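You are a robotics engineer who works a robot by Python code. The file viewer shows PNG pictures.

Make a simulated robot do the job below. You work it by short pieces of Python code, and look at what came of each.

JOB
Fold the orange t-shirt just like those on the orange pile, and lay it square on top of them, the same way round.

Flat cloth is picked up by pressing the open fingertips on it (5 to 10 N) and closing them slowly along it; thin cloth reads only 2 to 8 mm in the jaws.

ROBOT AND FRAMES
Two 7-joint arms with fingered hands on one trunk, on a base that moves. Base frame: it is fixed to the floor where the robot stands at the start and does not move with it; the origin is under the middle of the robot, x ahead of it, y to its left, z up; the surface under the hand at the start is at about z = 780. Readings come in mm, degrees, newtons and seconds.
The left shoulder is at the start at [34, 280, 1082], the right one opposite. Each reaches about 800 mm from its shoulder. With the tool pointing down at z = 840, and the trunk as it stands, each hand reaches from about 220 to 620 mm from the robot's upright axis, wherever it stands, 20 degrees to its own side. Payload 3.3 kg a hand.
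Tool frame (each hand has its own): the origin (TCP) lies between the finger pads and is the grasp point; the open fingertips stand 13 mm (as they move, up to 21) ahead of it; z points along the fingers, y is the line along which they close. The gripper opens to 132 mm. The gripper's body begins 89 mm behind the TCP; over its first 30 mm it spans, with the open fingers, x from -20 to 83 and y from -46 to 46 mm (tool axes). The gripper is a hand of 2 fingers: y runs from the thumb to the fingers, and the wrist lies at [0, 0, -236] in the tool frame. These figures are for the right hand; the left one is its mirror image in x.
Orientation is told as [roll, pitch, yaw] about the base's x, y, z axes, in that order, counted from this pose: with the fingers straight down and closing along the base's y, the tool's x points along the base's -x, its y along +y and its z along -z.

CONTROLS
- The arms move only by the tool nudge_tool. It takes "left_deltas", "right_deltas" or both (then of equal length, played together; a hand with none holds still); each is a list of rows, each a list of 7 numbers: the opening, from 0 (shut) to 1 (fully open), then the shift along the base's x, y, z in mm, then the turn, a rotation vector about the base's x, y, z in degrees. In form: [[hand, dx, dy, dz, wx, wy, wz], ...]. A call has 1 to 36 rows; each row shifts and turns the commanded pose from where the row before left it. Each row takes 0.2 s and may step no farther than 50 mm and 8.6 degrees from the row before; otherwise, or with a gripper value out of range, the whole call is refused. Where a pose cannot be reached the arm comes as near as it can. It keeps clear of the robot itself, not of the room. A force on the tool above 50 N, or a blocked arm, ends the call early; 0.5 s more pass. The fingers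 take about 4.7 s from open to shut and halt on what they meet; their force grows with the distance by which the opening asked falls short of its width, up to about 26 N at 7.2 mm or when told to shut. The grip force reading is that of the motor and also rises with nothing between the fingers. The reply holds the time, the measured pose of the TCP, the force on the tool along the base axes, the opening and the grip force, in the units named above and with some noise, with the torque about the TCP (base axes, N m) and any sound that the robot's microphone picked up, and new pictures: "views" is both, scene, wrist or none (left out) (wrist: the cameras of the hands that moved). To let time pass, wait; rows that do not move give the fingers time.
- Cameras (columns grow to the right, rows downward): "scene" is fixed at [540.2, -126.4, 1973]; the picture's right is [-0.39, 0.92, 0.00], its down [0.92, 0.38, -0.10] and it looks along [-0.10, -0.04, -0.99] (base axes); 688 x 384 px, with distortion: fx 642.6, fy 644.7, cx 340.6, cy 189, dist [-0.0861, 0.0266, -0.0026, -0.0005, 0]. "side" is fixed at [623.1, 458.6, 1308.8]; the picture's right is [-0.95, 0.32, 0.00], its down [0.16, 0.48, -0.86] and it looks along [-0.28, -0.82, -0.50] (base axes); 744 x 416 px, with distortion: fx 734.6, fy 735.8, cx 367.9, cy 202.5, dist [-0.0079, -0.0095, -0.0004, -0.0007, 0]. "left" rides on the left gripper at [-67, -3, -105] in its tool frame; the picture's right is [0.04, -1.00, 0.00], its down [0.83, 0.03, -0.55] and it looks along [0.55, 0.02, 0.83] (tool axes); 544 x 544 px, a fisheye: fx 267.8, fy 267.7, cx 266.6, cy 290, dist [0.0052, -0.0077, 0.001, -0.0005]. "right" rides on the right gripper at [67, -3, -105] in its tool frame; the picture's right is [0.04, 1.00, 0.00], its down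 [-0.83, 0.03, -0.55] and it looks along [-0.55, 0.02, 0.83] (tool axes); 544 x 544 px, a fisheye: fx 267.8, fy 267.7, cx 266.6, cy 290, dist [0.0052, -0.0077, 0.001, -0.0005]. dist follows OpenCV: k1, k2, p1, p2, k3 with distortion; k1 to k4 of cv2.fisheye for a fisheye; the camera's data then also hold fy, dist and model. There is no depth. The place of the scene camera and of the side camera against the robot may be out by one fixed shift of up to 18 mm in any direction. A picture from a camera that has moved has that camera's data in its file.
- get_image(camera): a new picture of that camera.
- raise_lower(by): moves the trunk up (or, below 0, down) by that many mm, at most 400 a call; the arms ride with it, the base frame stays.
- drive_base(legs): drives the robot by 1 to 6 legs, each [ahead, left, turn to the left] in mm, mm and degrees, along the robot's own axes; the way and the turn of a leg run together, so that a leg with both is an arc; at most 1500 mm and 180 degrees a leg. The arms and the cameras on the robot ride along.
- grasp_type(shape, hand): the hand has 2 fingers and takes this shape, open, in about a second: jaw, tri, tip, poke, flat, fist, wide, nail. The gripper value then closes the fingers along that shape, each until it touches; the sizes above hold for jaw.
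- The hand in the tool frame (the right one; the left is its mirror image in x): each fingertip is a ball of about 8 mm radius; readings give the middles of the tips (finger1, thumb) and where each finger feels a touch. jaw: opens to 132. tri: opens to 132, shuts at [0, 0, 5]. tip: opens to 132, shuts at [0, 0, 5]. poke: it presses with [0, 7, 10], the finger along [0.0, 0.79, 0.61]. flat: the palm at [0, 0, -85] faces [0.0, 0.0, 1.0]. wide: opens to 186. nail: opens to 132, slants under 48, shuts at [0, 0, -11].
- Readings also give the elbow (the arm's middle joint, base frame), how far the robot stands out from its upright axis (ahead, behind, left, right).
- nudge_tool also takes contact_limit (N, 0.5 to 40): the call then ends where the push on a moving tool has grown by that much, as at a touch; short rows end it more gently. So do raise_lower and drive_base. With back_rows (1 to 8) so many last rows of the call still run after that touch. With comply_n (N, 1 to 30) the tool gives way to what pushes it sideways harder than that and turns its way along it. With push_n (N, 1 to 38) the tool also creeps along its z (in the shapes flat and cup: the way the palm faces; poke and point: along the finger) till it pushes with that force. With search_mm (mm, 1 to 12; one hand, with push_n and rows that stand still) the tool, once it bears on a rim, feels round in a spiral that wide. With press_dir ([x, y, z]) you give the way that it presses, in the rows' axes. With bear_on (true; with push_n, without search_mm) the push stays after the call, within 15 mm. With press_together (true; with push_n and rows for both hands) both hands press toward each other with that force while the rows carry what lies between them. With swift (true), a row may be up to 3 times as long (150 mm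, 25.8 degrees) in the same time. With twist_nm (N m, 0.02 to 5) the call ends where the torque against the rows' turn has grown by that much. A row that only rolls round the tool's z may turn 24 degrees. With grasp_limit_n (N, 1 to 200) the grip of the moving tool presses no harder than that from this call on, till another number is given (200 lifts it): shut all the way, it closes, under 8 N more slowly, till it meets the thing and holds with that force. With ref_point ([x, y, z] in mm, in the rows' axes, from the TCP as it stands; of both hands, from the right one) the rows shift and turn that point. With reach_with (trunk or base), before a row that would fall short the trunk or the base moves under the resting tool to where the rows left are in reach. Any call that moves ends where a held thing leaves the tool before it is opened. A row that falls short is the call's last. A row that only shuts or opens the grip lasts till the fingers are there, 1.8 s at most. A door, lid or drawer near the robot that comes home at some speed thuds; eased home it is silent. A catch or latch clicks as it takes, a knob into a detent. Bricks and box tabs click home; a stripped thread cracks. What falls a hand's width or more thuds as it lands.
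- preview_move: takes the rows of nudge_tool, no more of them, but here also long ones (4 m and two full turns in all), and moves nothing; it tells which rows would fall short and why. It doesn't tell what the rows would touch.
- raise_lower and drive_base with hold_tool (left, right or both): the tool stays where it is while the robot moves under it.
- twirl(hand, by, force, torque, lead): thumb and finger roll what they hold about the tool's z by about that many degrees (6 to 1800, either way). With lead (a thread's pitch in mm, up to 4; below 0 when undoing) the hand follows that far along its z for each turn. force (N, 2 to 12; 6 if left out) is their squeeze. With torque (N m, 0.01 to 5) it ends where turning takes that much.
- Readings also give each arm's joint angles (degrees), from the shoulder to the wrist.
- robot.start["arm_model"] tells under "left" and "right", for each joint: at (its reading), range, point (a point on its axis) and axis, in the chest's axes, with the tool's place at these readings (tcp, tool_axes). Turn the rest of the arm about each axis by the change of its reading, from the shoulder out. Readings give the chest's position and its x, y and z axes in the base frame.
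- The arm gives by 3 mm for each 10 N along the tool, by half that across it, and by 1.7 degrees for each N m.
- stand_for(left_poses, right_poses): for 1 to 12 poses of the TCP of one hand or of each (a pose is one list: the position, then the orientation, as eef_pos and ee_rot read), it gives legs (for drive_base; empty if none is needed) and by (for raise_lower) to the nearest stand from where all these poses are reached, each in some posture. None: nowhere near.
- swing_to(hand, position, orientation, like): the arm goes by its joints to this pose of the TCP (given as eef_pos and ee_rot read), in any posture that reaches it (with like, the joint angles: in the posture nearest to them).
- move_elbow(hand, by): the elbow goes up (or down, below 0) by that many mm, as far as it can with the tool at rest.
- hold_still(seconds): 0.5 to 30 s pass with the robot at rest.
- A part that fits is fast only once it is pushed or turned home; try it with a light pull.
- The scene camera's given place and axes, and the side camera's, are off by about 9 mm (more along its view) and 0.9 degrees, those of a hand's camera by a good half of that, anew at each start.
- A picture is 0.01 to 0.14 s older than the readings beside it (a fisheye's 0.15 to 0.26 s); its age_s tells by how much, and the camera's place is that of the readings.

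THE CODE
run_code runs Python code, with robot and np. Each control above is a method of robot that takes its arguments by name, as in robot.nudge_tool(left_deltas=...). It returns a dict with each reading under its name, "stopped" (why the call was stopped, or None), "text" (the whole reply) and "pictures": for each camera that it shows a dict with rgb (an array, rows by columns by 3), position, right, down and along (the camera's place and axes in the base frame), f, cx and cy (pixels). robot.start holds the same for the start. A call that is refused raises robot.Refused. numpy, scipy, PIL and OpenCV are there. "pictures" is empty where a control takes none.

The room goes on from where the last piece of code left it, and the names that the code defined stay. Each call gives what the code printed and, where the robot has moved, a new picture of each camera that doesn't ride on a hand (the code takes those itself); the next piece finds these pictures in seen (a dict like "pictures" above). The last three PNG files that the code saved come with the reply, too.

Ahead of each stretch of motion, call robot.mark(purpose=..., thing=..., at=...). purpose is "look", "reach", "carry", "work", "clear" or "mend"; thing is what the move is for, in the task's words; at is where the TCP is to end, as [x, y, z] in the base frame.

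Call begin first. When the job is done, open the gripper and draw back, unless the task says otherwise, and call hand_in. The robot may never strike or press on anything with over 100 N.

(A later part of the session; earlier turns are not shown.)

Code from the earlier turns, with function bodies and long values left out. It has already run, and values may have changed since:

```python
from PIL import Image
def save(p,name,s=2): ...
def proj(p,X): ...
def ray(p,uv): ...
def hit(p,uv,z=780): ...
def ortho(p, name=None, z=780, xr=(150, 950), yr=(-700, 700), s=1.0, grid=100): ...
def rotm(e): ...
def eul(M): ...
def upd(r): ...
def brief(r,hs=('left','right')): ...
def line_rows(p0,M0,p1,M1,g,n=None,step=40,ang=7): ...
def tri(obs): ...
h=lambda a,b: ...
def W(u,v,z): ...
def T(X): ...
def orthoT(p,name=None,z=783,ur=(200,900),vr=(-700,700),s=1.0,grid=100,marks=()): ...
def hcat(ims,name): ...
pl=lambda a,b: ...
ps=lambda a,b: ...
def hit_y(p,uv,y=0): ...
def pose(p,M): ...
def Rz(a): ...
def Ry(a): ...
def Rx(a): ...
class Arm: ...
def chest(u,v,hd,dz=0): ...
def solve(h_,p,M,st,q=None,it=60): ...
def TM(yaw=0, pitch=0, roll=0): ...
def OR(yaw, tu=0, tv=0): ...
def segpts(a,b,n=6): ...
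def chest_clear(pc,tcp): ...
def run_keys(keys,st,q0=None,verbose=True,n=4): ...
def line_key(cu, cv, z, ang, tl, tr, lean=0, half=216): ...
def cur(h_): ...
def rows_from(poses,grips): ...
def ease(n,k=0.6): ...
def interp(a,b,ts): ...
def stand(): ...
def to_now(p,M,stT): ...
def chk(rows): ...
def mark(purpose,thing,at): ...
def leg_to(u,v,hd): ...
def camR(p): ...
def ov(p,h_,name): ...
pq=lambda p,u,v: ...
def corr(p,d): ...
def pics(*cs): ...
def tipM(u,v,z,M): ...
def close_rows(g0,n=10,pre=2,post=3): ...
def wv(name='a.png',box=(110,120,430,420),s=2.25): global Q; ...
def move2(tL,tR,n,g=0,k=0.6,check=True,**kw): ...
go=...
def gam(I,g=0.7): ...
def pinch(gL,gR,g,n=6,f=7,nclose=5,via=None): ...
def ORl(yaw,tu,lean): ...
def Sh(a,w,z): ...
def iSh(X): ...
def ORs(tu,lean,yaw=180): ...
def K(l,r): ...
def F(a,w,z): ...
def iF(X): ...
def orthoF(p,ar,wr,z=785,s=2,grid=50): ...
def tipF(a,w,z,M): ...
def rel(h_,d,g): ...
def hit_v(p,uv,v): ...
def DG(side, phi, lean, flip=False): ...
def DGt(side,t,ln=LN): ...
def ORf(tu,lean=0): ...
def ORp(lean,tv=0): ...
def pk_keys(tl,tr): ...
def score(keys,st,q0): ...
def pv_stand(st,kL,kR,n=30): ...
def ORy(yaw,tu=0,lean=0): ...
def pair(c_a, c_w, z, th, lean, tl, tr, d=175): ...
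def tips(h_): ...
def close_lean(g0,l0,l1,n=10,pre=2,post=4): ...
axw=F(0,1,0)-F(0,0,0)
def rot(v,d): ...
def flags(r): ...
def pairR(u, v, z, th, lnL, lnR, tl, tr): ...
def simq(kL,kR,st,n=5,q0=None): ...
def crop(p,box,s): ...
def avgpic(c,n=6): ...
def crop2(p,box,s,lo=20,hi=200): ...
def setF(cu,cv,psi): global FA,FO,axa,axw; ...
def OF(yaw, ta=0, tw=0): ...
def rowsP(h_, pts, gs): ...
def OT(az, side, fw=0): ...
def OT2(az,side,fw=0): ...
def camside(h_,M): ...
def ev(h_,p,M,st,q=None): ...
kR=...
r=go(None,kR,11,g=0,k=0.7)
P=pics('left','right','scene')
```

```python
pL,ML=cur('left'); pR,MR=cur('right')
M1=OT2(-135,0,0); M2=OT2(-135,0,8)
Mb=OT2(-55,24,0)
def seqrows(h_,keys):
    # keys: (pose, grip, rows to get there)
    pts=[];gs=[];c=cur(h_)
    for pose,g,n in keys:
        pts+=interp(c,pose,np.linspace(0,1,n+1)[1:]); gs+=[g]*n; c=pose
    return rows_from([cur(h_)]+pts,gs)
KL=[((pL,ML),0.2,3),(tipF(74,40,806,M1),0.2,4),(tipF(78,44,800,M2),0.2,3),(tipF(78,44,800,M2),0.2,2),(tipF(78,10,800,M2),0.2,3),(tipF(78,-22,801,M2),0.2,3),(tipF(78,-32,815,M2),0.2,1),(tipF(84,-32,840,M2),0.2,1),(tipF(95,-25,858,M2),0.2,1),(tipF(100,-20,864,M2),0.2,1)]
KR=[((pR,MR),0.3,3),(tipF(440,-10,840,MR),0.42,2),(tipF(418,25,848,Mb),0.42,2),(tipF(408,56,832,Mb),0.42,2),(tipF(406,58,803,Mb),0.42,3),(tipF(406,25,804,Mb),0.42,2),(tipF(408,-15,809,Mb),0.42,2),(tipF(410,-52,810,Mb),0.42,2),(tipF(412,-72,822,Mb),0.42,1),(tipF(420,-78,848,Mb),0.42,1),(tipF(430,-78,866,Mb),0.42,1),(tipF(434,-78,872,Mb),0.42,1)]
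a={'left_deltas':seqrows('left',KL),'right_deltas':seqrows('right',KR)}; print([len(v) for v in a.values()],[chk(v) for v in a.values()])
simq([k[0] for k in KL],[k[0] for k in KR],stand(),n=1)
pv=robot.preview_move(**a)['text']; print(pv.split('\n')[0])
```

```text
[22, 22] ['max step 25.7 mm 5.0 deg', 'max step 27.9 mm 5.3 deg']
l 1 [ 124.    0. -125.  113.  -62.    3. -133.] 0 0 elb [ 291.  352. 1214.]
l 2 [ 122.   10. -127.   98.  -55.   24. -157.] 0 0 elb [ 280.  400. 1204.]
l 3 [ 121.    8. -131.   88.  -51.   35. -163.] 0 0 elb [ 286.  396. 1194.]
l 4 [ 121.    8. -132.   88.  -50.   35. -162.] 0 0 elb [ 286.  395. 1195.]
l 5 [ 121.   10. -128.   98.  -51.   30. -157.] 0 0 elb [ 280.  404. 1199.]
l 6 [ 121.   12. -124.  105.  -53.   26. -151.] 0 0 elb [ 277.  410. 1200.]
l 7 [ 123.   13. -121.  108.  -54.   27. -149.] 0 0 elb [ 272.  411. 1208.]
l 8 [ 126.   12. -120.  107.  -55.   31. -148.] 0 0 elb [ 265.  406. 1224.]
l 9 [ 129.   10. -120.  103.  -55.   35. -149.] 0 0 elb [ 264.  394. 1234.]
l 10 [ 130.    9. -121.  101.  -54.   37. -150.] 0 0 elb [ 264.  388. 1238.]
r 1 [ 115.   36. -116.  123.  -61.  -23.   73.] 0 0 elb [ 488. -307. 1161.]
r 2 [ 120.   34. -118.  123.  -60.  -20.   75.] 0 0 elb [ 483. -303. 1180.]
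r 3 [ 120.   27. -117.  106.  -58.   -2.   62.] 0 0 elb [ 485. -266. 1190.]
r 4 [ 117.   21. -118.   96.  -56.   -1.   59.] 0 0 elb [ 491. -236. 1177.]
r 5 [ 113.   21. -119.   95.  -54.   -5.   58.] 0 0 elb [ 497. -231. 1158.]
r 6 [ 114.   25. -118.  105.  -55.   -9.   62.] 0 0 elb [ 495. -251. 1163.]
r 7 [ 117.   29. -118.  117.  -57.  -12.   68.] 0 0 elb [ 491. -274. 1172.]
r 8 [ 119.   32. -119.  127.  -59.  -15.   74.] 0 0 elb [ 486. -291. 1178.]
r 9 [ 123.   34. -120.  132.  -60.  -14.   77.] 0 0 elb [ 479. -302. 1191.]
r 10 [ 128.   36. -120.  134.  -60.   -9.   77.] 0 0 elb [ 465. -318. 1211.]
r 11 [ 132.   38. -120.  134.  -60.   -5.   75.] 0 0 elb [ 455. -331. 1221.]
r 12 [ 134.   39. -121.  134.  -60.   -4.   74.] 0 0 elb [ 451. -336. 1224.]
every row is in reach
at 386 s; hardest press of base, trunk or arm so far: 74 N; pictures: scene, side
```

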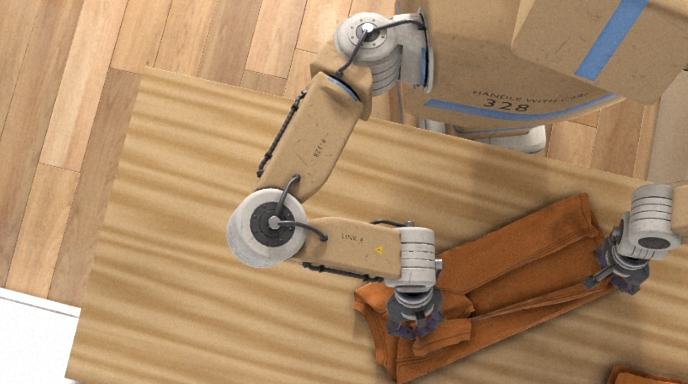

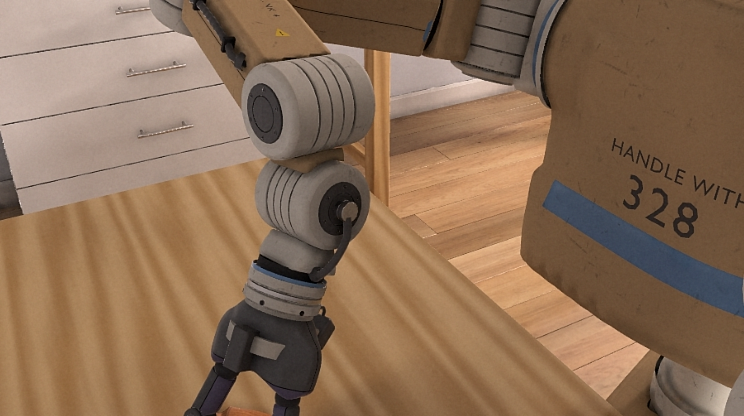

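```python
KL=[((pL,ML),0.2,3),(tipF(74,36,810,OT2(-133,0,-8)),0.2,2),(tipF(76,37,818,M1),0.2,2),(tipF(77,37,820,OT2(-135,0,4)),0.2,1)]
KR=[((pR,MR),0.3,3),(tipF(440,-10,840,MR),0.42,2),(tipF(420,25,850,Mb),0.42,2),(tipF(412,42,848,Mb),0.42,1)]
a={'left_deltas':seqrows('left',KL),'right_deltas':seqrows('right',KR)}; print([len(v) for v in a.values()],[chk(v) for v in a.values()])
pv=robot.preview_move(**a)['text']; print(pv.split('\n')[0])
if 'every row' in pv:
    r=upd(robot.nudge_tool(**a)); brief(r); flags(r)
P=pics('left','right','scene')
hcat([orthoF(P[c],(20,550),(-170,150),z=792,s=1.6,grid=50) for c in ['scene','left','right']],'a.png')
hcat([gam(Image.fromarray(P['left']['rgb']).resize((760,760),Image.BICUBIC)),gam(Image.fromarray(P['right']['rgb']).resize((760,760),Image.BICUBIC))],'b.png')
```

```text
[8, 8] ['max step 5.3 mm 6.0 deg', 'max step 21.0 mm 5.3 deg']
every row is in reach
t 388.6 stopped None
left [380.1 351.5 825. ] [ -3.6  -0.3 -35.5] F [0.3, 0.2, 0.1] w 25.8 gf 0.1 q [ 123.   11. -125.   96.  -57.   29. -160.]
right [616.9 114.4 852.5] [  0.4 -23.6  44.4] F [-0.2, 0.2, -0.2] w 55.8 gf 0.1 q [ 115.   26. -109.  101.  -64.   -3.   58.]
['hardest press of base, trunk or arm so far: 74 N', 'stops so far: 1']
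at 389 s; hardest press of base, trunk or arm so far: 74 N; pictures: scene, side, a.png, b.png
```

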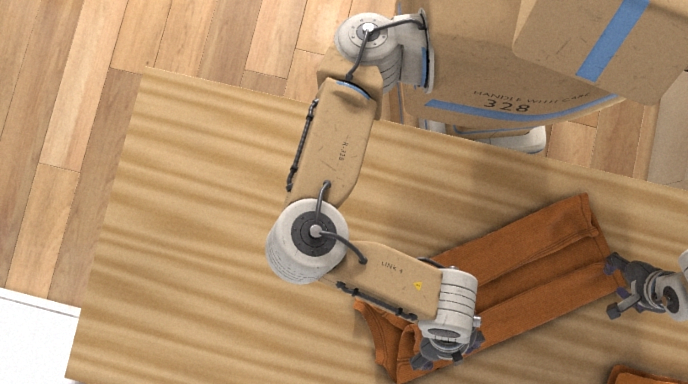

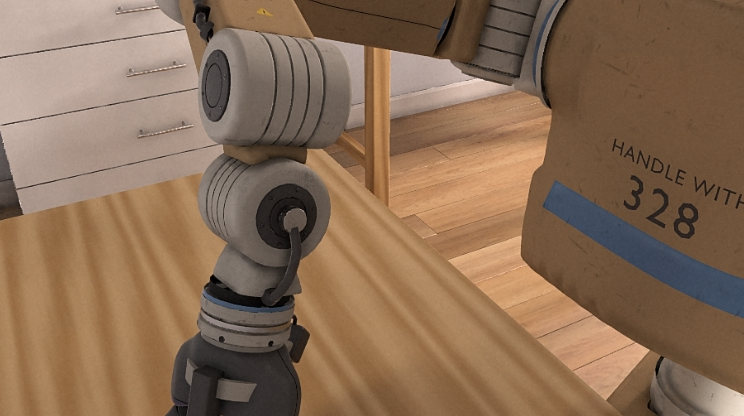

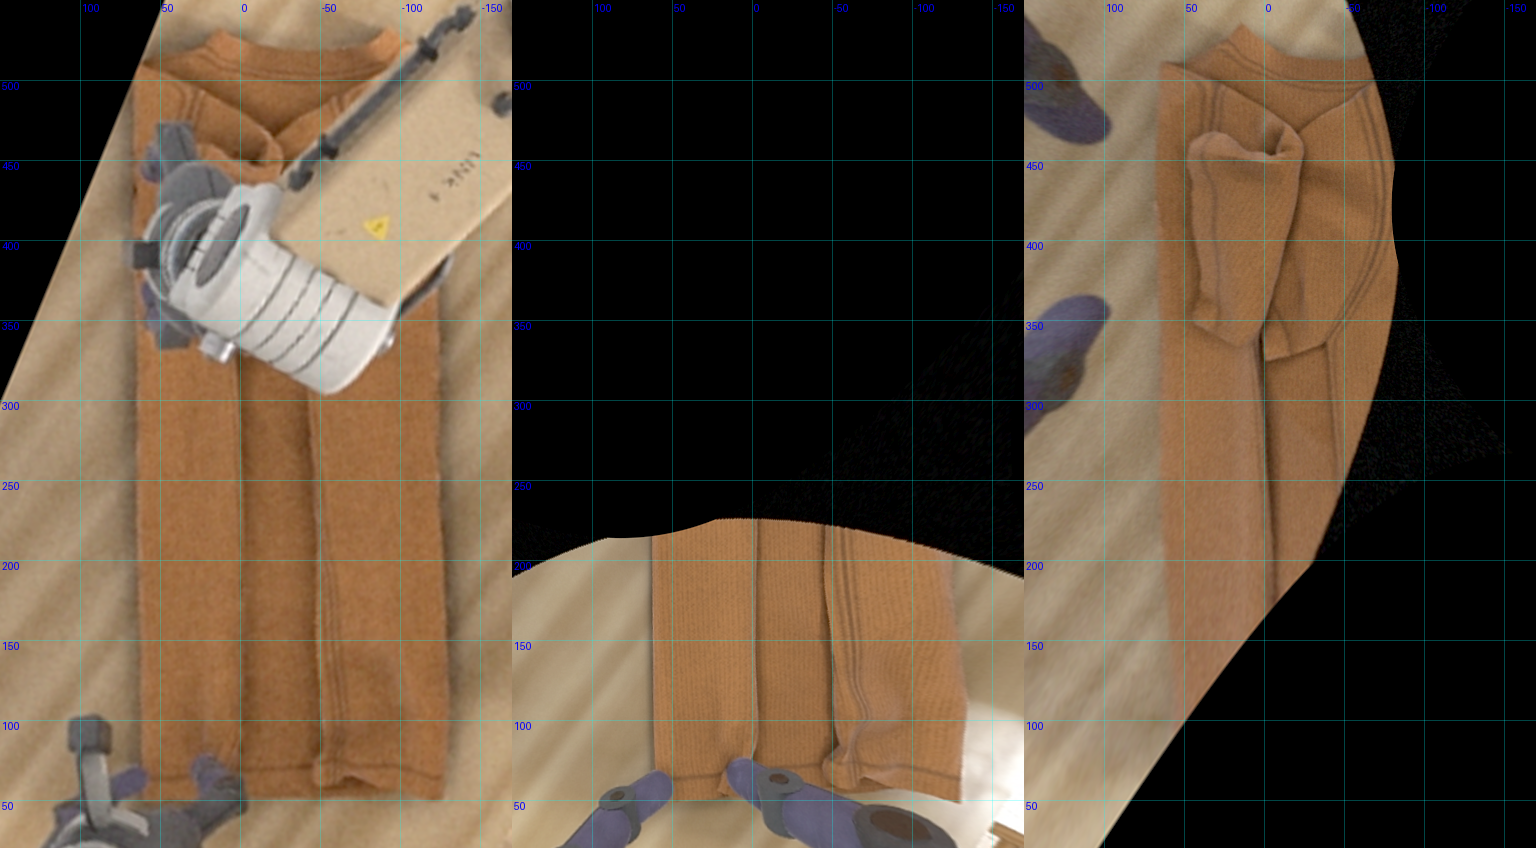

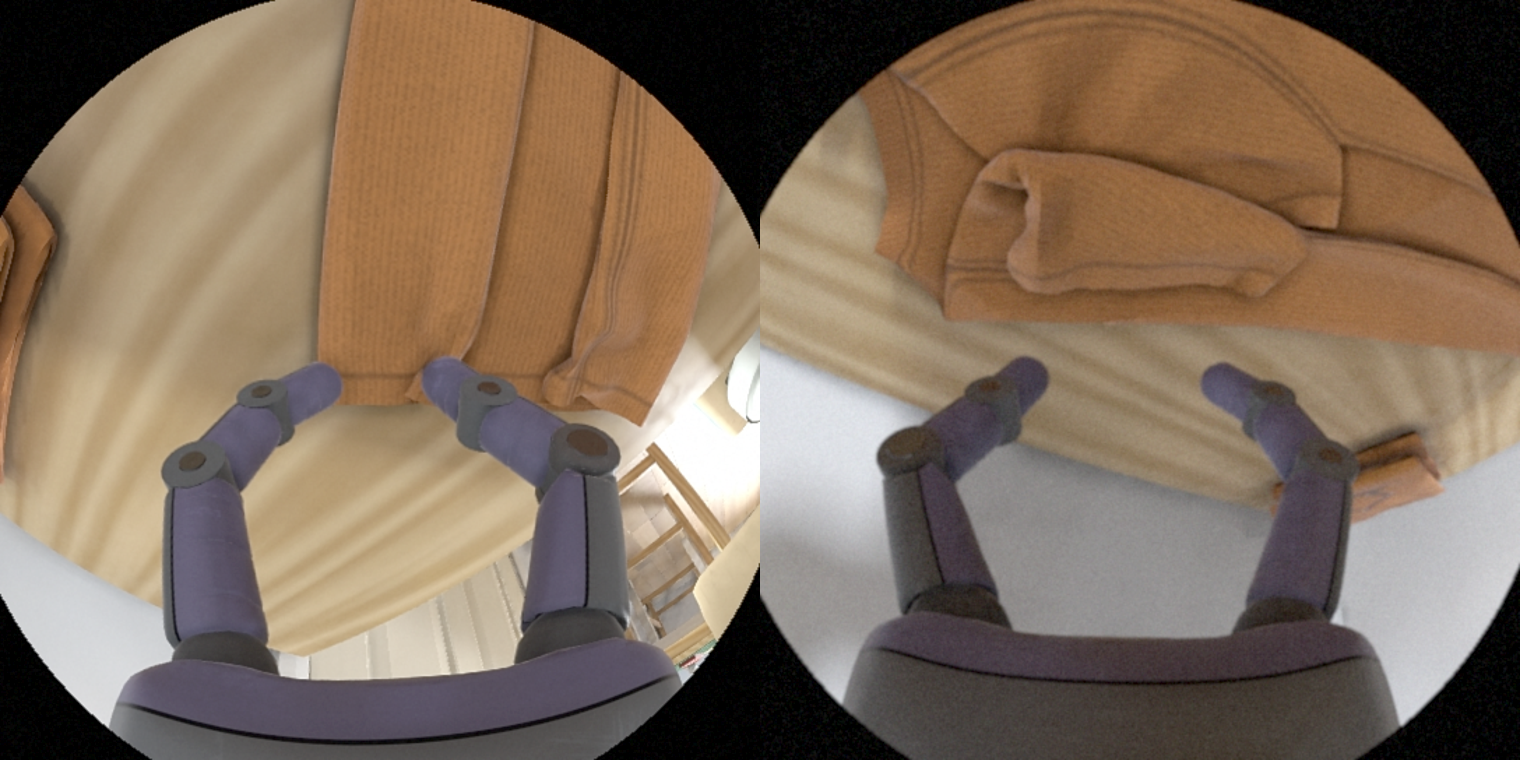

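```python
KL=[(tipF(70,24,814,M2),0.2,2),(tipF(64,18,801,M2),0.2,3),(tipF(62,0,800,M2),0.2,2),(tipF(60,-18,800,M2),0.2,2),(tipF(62,-24,815,M2),0.2,1),(tipF(70,-20,842,M1),0.2,2),(tipF(95,10,866,OT2(-120,4,0)),0.2,3),(tipF(125,45,875,OT2(-100,6,0)),0.2,3)]
KR=[(tipF(406,54,826,Mb),0.38,2),(tipF(404,56,804,Mb),0.38,3),(tipF(404,28,805,Mb),0.38,2),(tipF(405,-10,809,Mb),0.38,3),(tipF(406,-48,810,Mb),0.38,3),(tipF(408,-72,815,Mb),0.38,2),(tipF(414,-84,840,Mb),0.38,1),(tipF(426,-90,866,Mb),0.38,1),(tipF(432,-92,874,Mb),0.38,1)]
a={'left_deltas':seqrows('left',KL),'right_deltas':seqrows('right',KR)}; print([len(v) for v in a.values()],[chk(v) for v in a.values()])
pv=robot.preview_move(**a)['text']; print(pv.split('\n')[0])
mark('work','orange t-shirt',KR[5][0][0])
if 'every row' in pv:
    r=upd(robot.nudge_tool(**a)); brief(r); flags(r)
P=pics('left','right','scene')
hcat([orthoF(P[c],(20,550),(-170,150),z=792,s=1.6,grid=50) for c in ['scene','left','right']],'a.png')
hcat([gam(Image.fromarray(P['left']['rgb']).resize((760,760),Image.BICUBIC)),gam(Image.fromarray(P['right']['rgb']).resize((760,760),Image.BICUBIC))],'b.png')
```

```text
[18, 18] ['max step 16.3 mm 6.7 deg', 'max step 29.3 mm 0.3 deg']
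every row is in reach
t 392.7 stopped None
left [418.8 321.2 879.7] [-0.1 -5.7 -0.4] F [0.5, 0.0, 0.4] w 25.8 gf 0.2 q [ 126.    7. -115.   93.  -64.   26. -122.]
right [536.    5.5 877.8] [ -0.1 -24.3  44.6] F [-0.1, 0.3, -0.2] w 49.5 gf 0.0 q [ 126.   44. -107.  139.  -71.   -4.   78.]
['hardest press of base, trunk or arm so far: 74 N', 'stops so far: 1']
at 393 s; hardest press of base, trunk or arm so far: 74 N; pictures: scene, side, a.png, b.png
```

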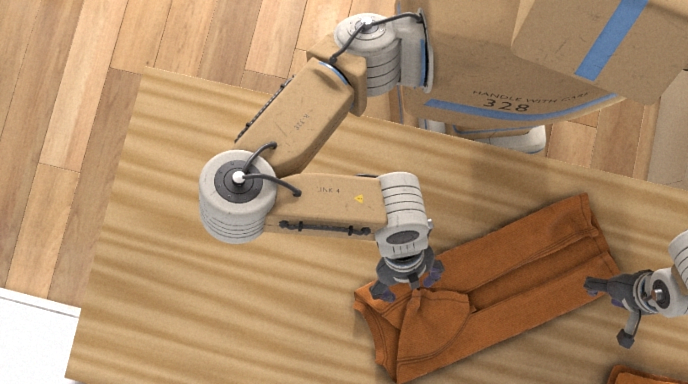

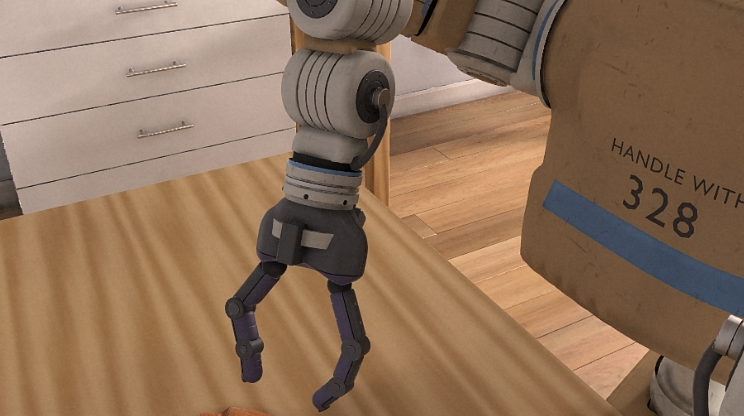

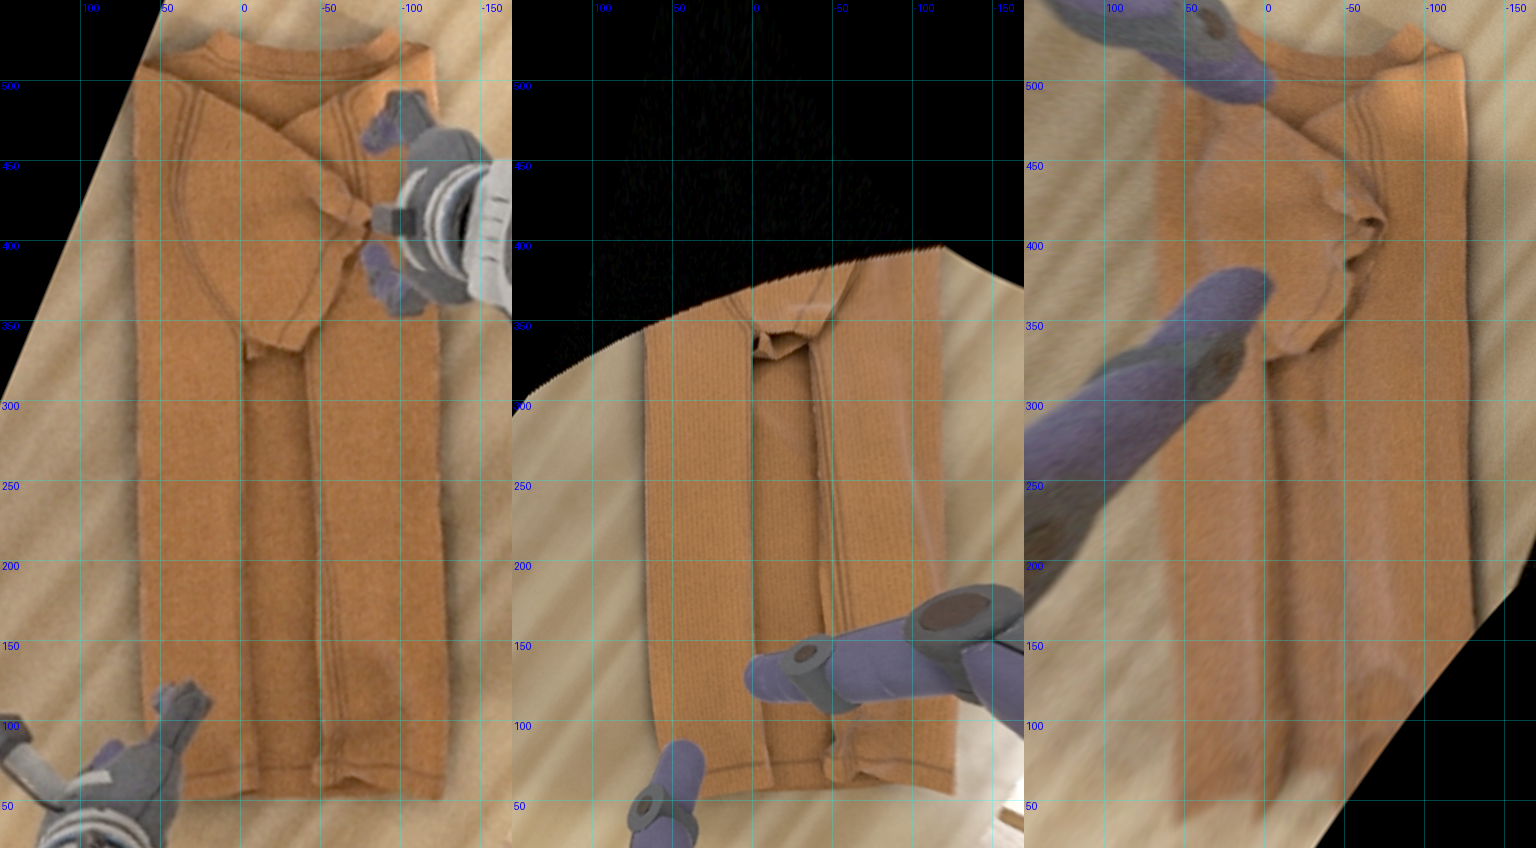

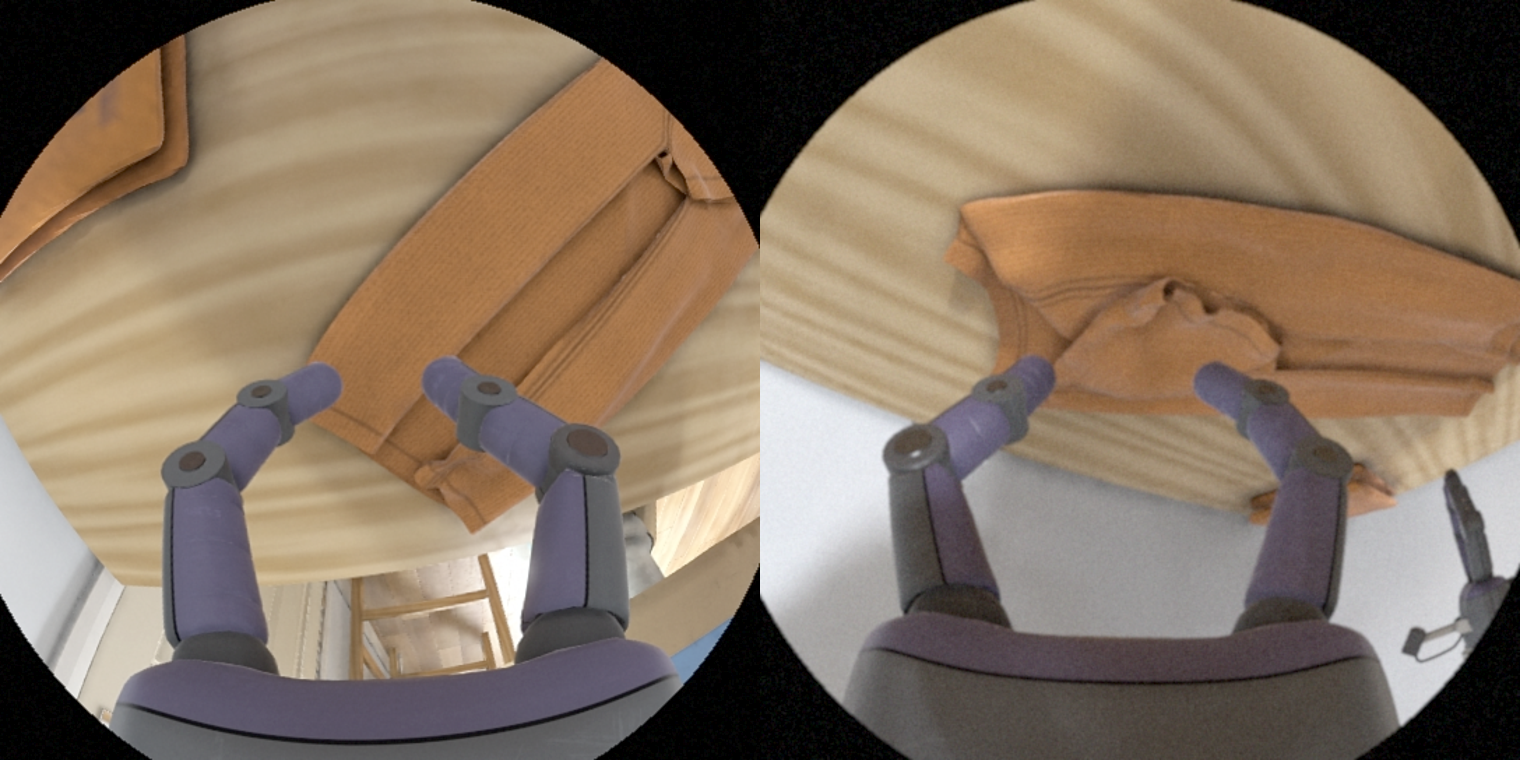

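```python
S1=(96,5,-6); S2=(96-0.574*205,5+0.819*205,-6)
gL=tipF(492,48,795,OT2(-132,36,0)); gR=tipF(503,-107,796,OT2(-52,16,0))
upL=[(F(470,46,830),OT2(-132,38,0)),(F(366,46,925),OT2(-130,40,0))]; upR=[(F(480,-107,830),OT2(-52,18,0)),(F(372,-107,925),OT2(-50,22,4))]
dnL=[(F(161,46,925),OT2(-130,40,0)),(F(108,44,845),OT2(-130,48,0)),(F(85,44,820),OT2(-130,52,0)),(F(20,30,805),OT2(-130,45,0))]; dnR=[(F(167,-107,925),OT2(-50,22,4)),(F(102,-109,845),OT2(-46,26,6)),(F(78,-109,820),OT2(-44,28,6)),(F(15,-100,805),OT2(-40,30,0))]
qq={'left':np.array([108,-4,-122,61,-31,10,-146.]),'right':np.array([122,22,-120,104,-51,10,39.])}
simq([gL,gL]+upL,[gR,gR]+upR,S1+(0,),q0=qq)
print(S2); simq([dnL[0]]+dnL,[dnR[0]]+dnR,S2+(0,),q0=qq)
```

```text
l 1 [ 103.    2. -118.   68.  -37.   -3. -144.] 0 0 elb [ 447.  234. 1112.]
l 2 [ 107.    8. -116.   80.  -39.   -7. -141.] 0 0 elb [ 447.  265. 1135.]
l 3 [ 123.   28. -111.  111.  -49.   -9. -130.] 0 0 elb [ 411.  368. 1203.]
r 1 [ 113.   14. -118.   91.  -53.    9.   36.] 0 0 elb [ 373. -352. 1161.]
r 2 [ 116.   14. -115.   96.  -54.    8.   41.] 0 0 elb [ 367. -352. 1179.]
r 3 [ 133.    3. -106.  107.  -57.   11.   64.] 0 0 elb [ 334. -290. 1258.]
(-21.669999999999987, 172.89499999999998, -6)
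l 1 [ 127.   27. -117.  112.  -44.   -8. -128.] 0 0 elb [ 287.  530. 1218.]
l 2 [ 110.   42. -119.  127.  -31.  -34. -145.] 0 0 elb [ 286.  600. 1133.]
l 3 [ 102.   50. -122.  130.  -16.  -40. -163.] 0 0 elb [ 267.  633. 1093.]
l 4 [ 102.   60. -120.  139.  -29.  -39. -159.] 0 0 elb [ 235.  667. 1090.]
r 1 [ 134.    3. -107.  108.  -55.   12.   65.] 0 0 elb [ 213. -120. 1263.]
r 2 [ 122.   -9. -106.  113.  -58.   -9.   74.] 0 0 elb [ 243.  -66. 1209.]
r 3 [ 116.  -12. -105.  113.  -61.  -17.   74.] 0 0 elb [ 253.  -51. 1177.]
r 4 [ 106.  -15. -101.  108.  -61.  -21.   65.] 0 0 elb [ 262.  -38. 1132.]
at 393 s; hardest press of base, trunk or arm so far: 74 N; pictures: none, as the robot has not moved
```

```python
S1=(90,15,-4); DL=220; S2=(S1[0]-0.574*DL,S1[1]+0.819*DL,-4)
upL=[(F(470,46,830),OT2(-132,36,0)),(F(378,46,918),OT2(-128,30,0))]; upR=[(F(480,-107,830),OT2(-52,18,0)),(F(385,-107,918),OT2(-46,24,0))]
dnL=[(F(378-DL,46,918),OT2(-128,30,0)),(F(108,44,845),OT2(-126,28,0)),(F(85,44,820),OT2(-126,26,0)),(F(20,30,805),OT2(-126,15,0))]; dnR=[(F(385-DL,-107,918),OT2(-46,24,0)),(F(102,-109,845),OT2(-40,28,0)),(F(78,-109,820),OT2(-36,30,0)),(F(15,-100,805),OT2(-30,34,0))]
simq([gL,gL]+upL,[gR,gR]+upR,S1+(0,),q0=qq)
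print(S2); simq([dnL[0]]+dnL,[dnR[0]]+dnR,S2+(0,),q0=qq)
```

```text
l 1 [ 101.   -4. -118.   59.  -37.    2. -147.] 0 0 elb [ 428.  225. 1104.]
l 2 [ 106.    1. -115.   69.  -40.   -0. -144.] 0 0 elb [ 430.  251. 1130.]
l 3 [ 121.   14. -109.   91.  -56.    5. -132.] 0 0 elb [ 407.  317. 1206.]
r 1 [ 113.   18. -118.   93.  -53.    8.   35.] 0 0 elb [ 374. -353. 1160.]
r 2 [ 116.   18. -115.   98.  -55.    7.   40.] 0 0 elb [ 368. -352. 1179.]
r 3 [ 128.   14. -106.  111.  -55.    9.   54.] 0 0 elb [ 345. -330. 1237.]
(-36.27999999999999, 195.17999999999998, -4)
l 1 [ 125.   12. -116.   92.  -49.    8. -129.] 0 0 elb [ 273.  491. 1222.]
l 2 [ 119.   19. -118.  104.  -48.   -4. -126.] 0 0 elb [ 285.  524. 1189.]
l 3 [ 116.   22. -118.  107.  -49.   -7. -128.] 0 0 elb [ 288.  538. 1172.]
l 4 [ 117.   24. -119.  113.  -56.    0. -126.] 0 0 elb [ 282.  551. 1177.]
r 1 [ 130.   14. -108.  111.  -53.   10.   55.] 0 0 elb [ 215. -147. 1244.]
r 2 [ 120.    6. -111.  118.  -47.   -9.   57.] 0 0 elb [ 245. -113. 1200.]
r 3 [ 114.    4. -111.  118.  -46.  -15.   53.] 0 0 elb [ 256. -103. 1175.]
r 4 [ 107.   -2. -107.  115.  -47.  -23.   49.] 0 0 elb [ 265.  -68. 1137.]
at 393 s; hardest press of base, trunk or arm so far: 74 N; pictures: none, as the robot has not moved
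```

```python
S1=(95,6,-5)
hL=tipF(492,48,825,OT2(-132,36,0)); hR=tipF(503,-107,826,OT2(-52,16,0))
mark('reach','orange t-shirt',gL[0])
lg=leg_to(*S1); r=upd(robot.drive_base(legs=[lg])); brief(r); flags(r); print(stand(),iF(cur('left')[0]),iF(cur('right')[0]))
if r['stopped'] is None:
    r=go([(F(430,40,868),OT2(-128,26,0)),hL],[(F(510,-150,862),OT2(-60,20,0)),hR],12,g=(0.245,0.245),k=0.6); flags(r)
P=pics('left','right','scene')
hcat([orthoF(P['left'],(440,560),(-10,110),z=788,s=5,grid=25),orthoF(P['right'],(440,560),(-160,-40),z=790,s=5,grid=25)],'a.png')
hcat([gam(Image.fromarray(P['left']['rgb']).resize((760,760),Image.BICUBIC)),gam(Image.fromarray(P['right']['rgb']).resize((760,760),Image.BICUBIC))],'b.png')
```

```text
t 394.4 stopped None
left [509.4 160.6 879.5] [  0.   -5.8 -23.6] F [0.4, 0.1, 0.4] w 25.8 gf 0.0 q [ 126.    7. -115.   93.  -64.   26. -122.]
right [ 493.2 -175.6  878.2] [ -0.1 -24.3  21.5] F [0.2, 0.1, 0.2] w 49.5 gf 0.1 q [ 126.   44. -107.  139.  -72.   -4.   78.]
['hardest press of base, trunk or arm so far: 74 N', 'stops so far: 1']
(np.float64(93.5765357782353), np.float64(6.992278008249447), -4.699999999999999, -1.0) [303.5276559   -4.07519234 879.5       ] [ 531.5359331 -251.6738707  878.2      ]
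t 397.2 stopped None
left [676.7  64.5 828.9] [  0.  -36.1 -32.4] F [0.5, 0.4, 0.5] w 30.9 gf 0.0 q [ 109.   -1. -121.   69.  -36.    2. -139.]
right [575.  -54.4 830.8] [ -0.1 -15.9  47.7] F [0.0, 0.2, 0.2] w 32.1 gf 0.1 q [ 113.   18. -109.   94.  -63.    8.   35.]
['hardest press of base, trunk or arm so far: 74 N', 'stops so far: 1']
at 397 s; hardest press of base, trunk or arm so far: 74 N; pictures: scene, side, a.png, b.png
```

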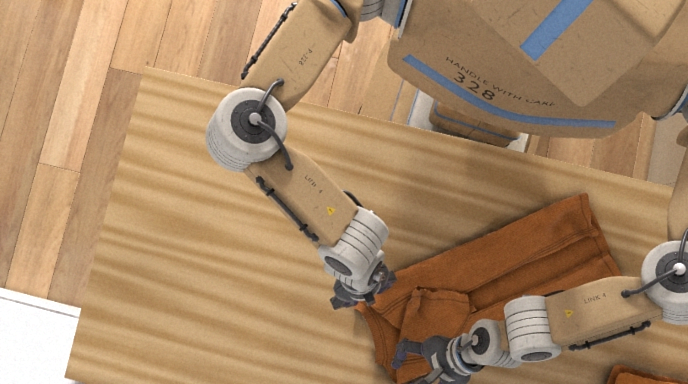

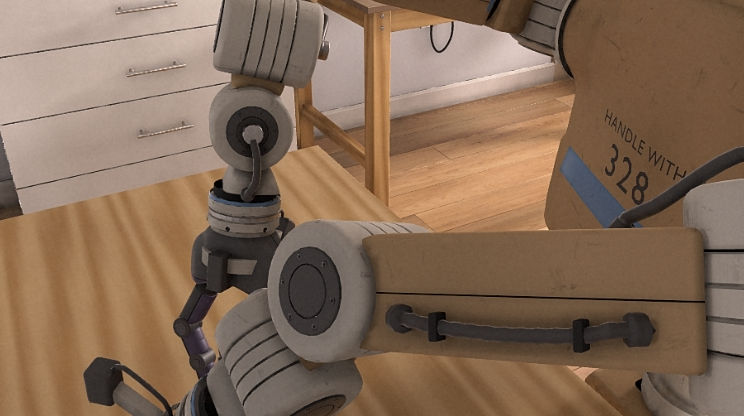

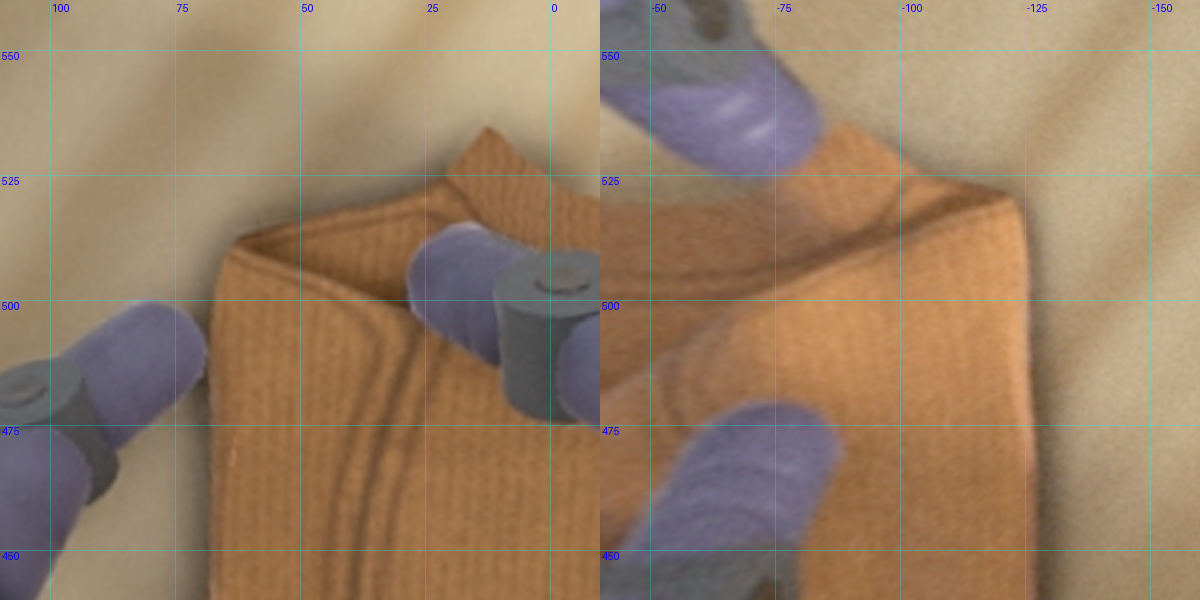

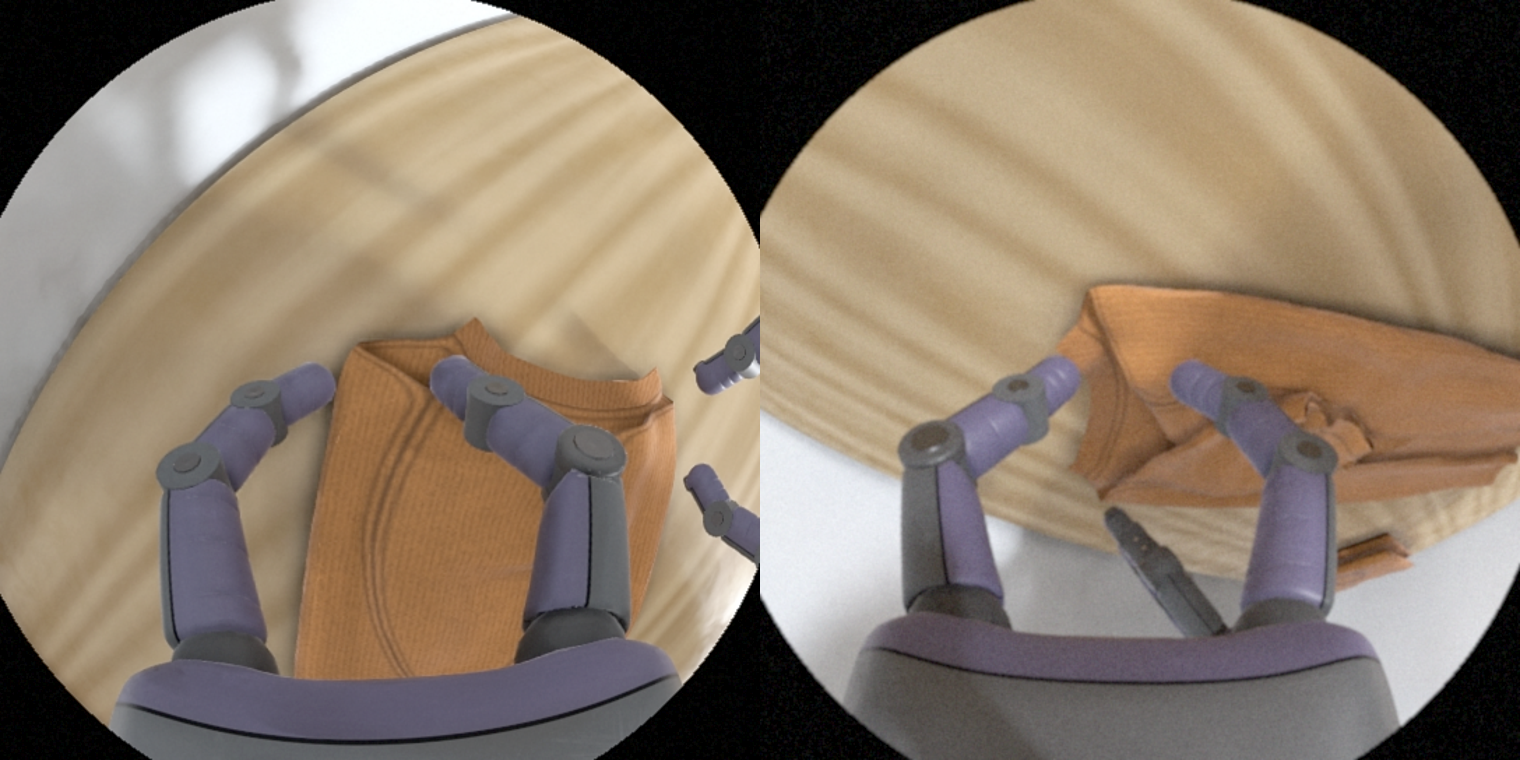

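```python
gL=tipF(484,48.5,796,OT2(-132,36,0)); gR=tipF(504,-108,798,OT2(-52,16,0))
r=go([gL],[gR],4,g=(0.25,0.25),k=0.8)
rl=close_rows(0.25,6,pre=6,post=3); yl=cur('left')[1][:,1]; yl=yl*np.sign(yl@(-axw))
for i in range(6,12): rl[i][1:4]=[float(x) for x in yl*1.8]
a={'left_deltas':rl,'right_deltas':close_rows(0.25,6,pre=6,post=3)}
r=upd(robot.nudge_tool(**a,push_n=7,press_dir=[0,0,-1])); brief(r); flags(r); print(tips('left'),tips('right'))
wv('a.png',box=(100,100,440,420),s=2.2)
```

```text
t 398.4 stopped None
left [670.7  70.8 800. ] [  0.  -36.1 -32.3] F [0.5, 0.4, 0.7] w 30.9 gf 0.0 q [ 106.    0. -122.   71.  -34.   -1. -140.]
right [575.6 -56.6 802.6] [ -0.2 -16.   47.6] F [-0.1, 0.5, -0.5] w 32.1 gf 0.0 q [ 110.   18. -112.   94.  -59.    5.   35.]
t 401.6 stopped None
left [665.4  61.9 792.5] [  0.  -36.3 -32.3] F [0.4, 2.4, 8.5] w 14.6 gf 26.4 q [ 105.   -1. -122.   71.  -34.   -3. -139.]
right [575.7 -56.3 792.8] [ -0.1 -16.1  47.6] F [0.1, -0.8, 6.4] w 15.6 gf 25.9 q [ 109.   18. -112.   93.  -58.    4.   34.]
['hardest press of base, trunk or arm so far: 74 N', 'stops so far: 1']
[array([482. ,  44.9, 791.7]), array([487.3,  28.2, 790.7])] [array([ 497.5, -109.2,  792.1]), array([ 514.2, -108.3,  790.9])]
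at 402 s; hardest press of base, trunk or arm so far: 74 N; pictures: scene, side, a.png
```

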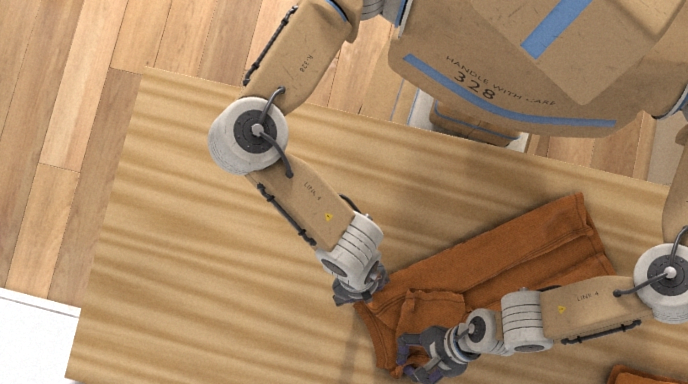

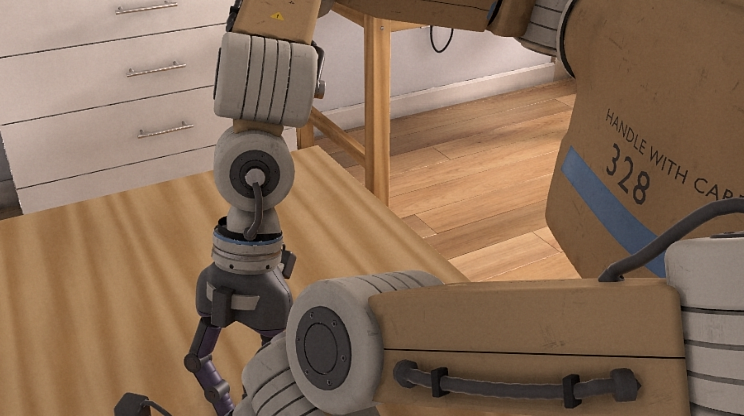

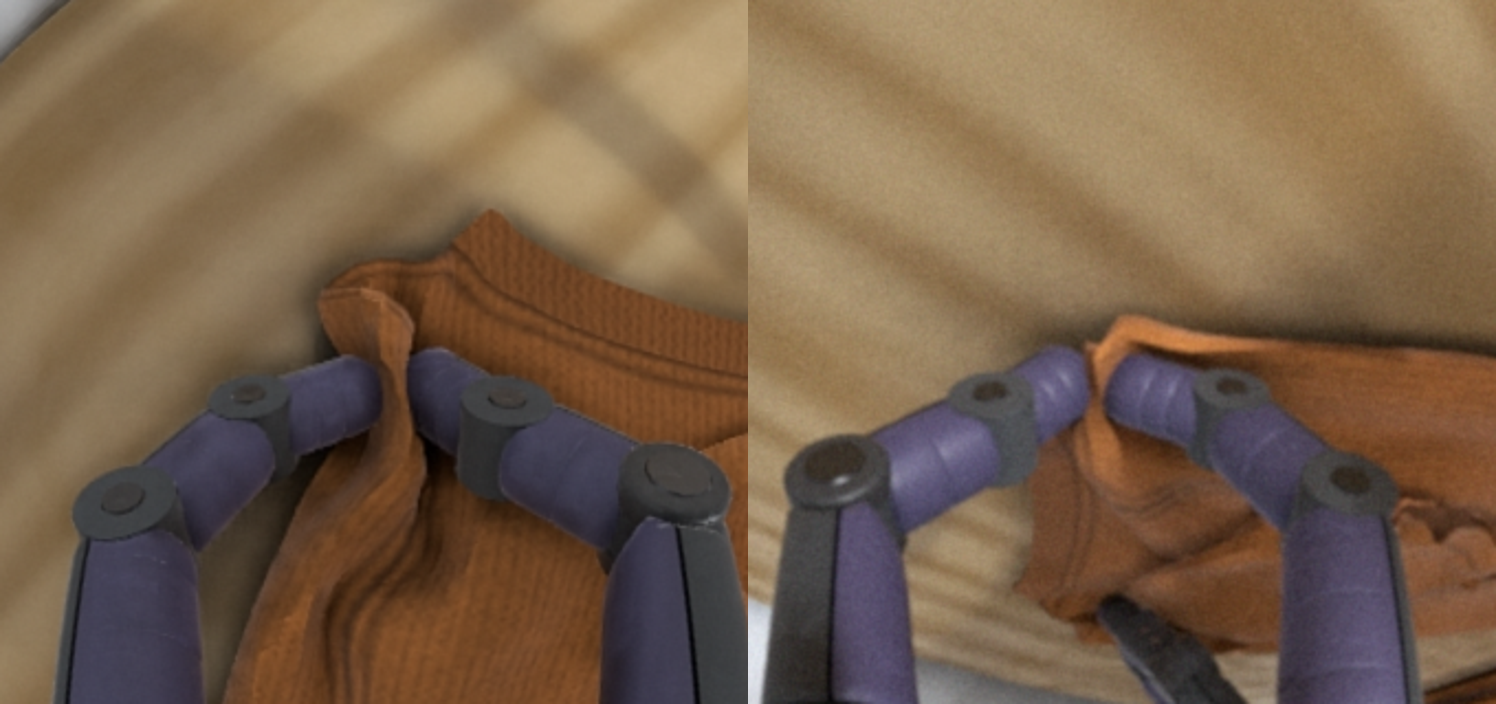

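```python
upL=[(F(466,36,822),OT2(-132,36,0)),(F(425,36,870),OT2(-130,33,0)),(F(376,35,918),OT2(-128,30,0))]; upR=[(F(484,-109,822),OT2(-52,18,0)),(F(437,-109,870),OT2(-49,21,0)),(F(382,-110,918),OT2(-46,24,0))]
mark('work','orange t-shirt',F(95,33,825))
r=go(upL,upR,10,g=0,k=0.7); flags(r)
if r is not None and r['stopped'] is None:
    s0=stand(); DL=212; lg=leg_to(s0[0]-0.574*DL,s0[1]+0.819*DL,s0[2])
    r=upd(robot.drive_base(legs=[lg])); brief(r); flags(r); print(stand())
print(iF(cur('left')[0]),iF(cur('right')[0]))
P=pics('left','right','scene')
hcat([gam(Image.fromarray(P['left']['rgb']).resize((760,760),Image.BICUBIC)),gam(Image.fromarray(P['right']['rgb']).resize((760,760),Image.BICUBIC))],'a.png')
orthoF(P['scene'],(0,400),(-180,130),z=790,s=2,grid=50).save('b.png')
```

```text
t 404.7 stopped None
left [587.9 136.2 914.8] [  0.  -29.9 -28.4] F [0.3, 0.1, 0.4] w 12.9 gf 25.4 q [ 126.   15. -114.   98.  -51.    5. -126.]
right [488.3  29.3 914.8] [  0.4 -23.8  53.3] F [0.6, -0.2, -0.3] w 14.3 gf 26.1 q [122.  14. -97. 112. -64.   7.  55.]
['hardest press of base, trunk or arm so far: 74 N', 'stops so far: 1']
t 407.0 stopped None
left [441.6 283.4 914.1] [  0.  -29.7 -28.5] F [0.4, 0.1, 0.4] w 12.9 gf 26.0 q [ 126.   15. -114.   98.  -51.    5. -126.]
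right [341.8 177.6 915.4] [  0.3 -24.1  53.7] F [0.3, 0.2, 0.0] w 14.3 gf 25.9 q [122.  14. -97. 112. -64.   6.  54.]
['hardest press of base, trunk or arm so far: 74 N', 'stops so far: 1']
(np.float64(-25.745680099767505), np.float64(177.58040420102787), -4.3, -1.2000000000000455)
[168.48488045  33.87383665 914.1       ] [ 173.74236143 -111.47415575  915.4       ]
at 407 s; hardest press of base, trunk or arm so far: 74 N; pictures: scene, side, a.png, b.png
```

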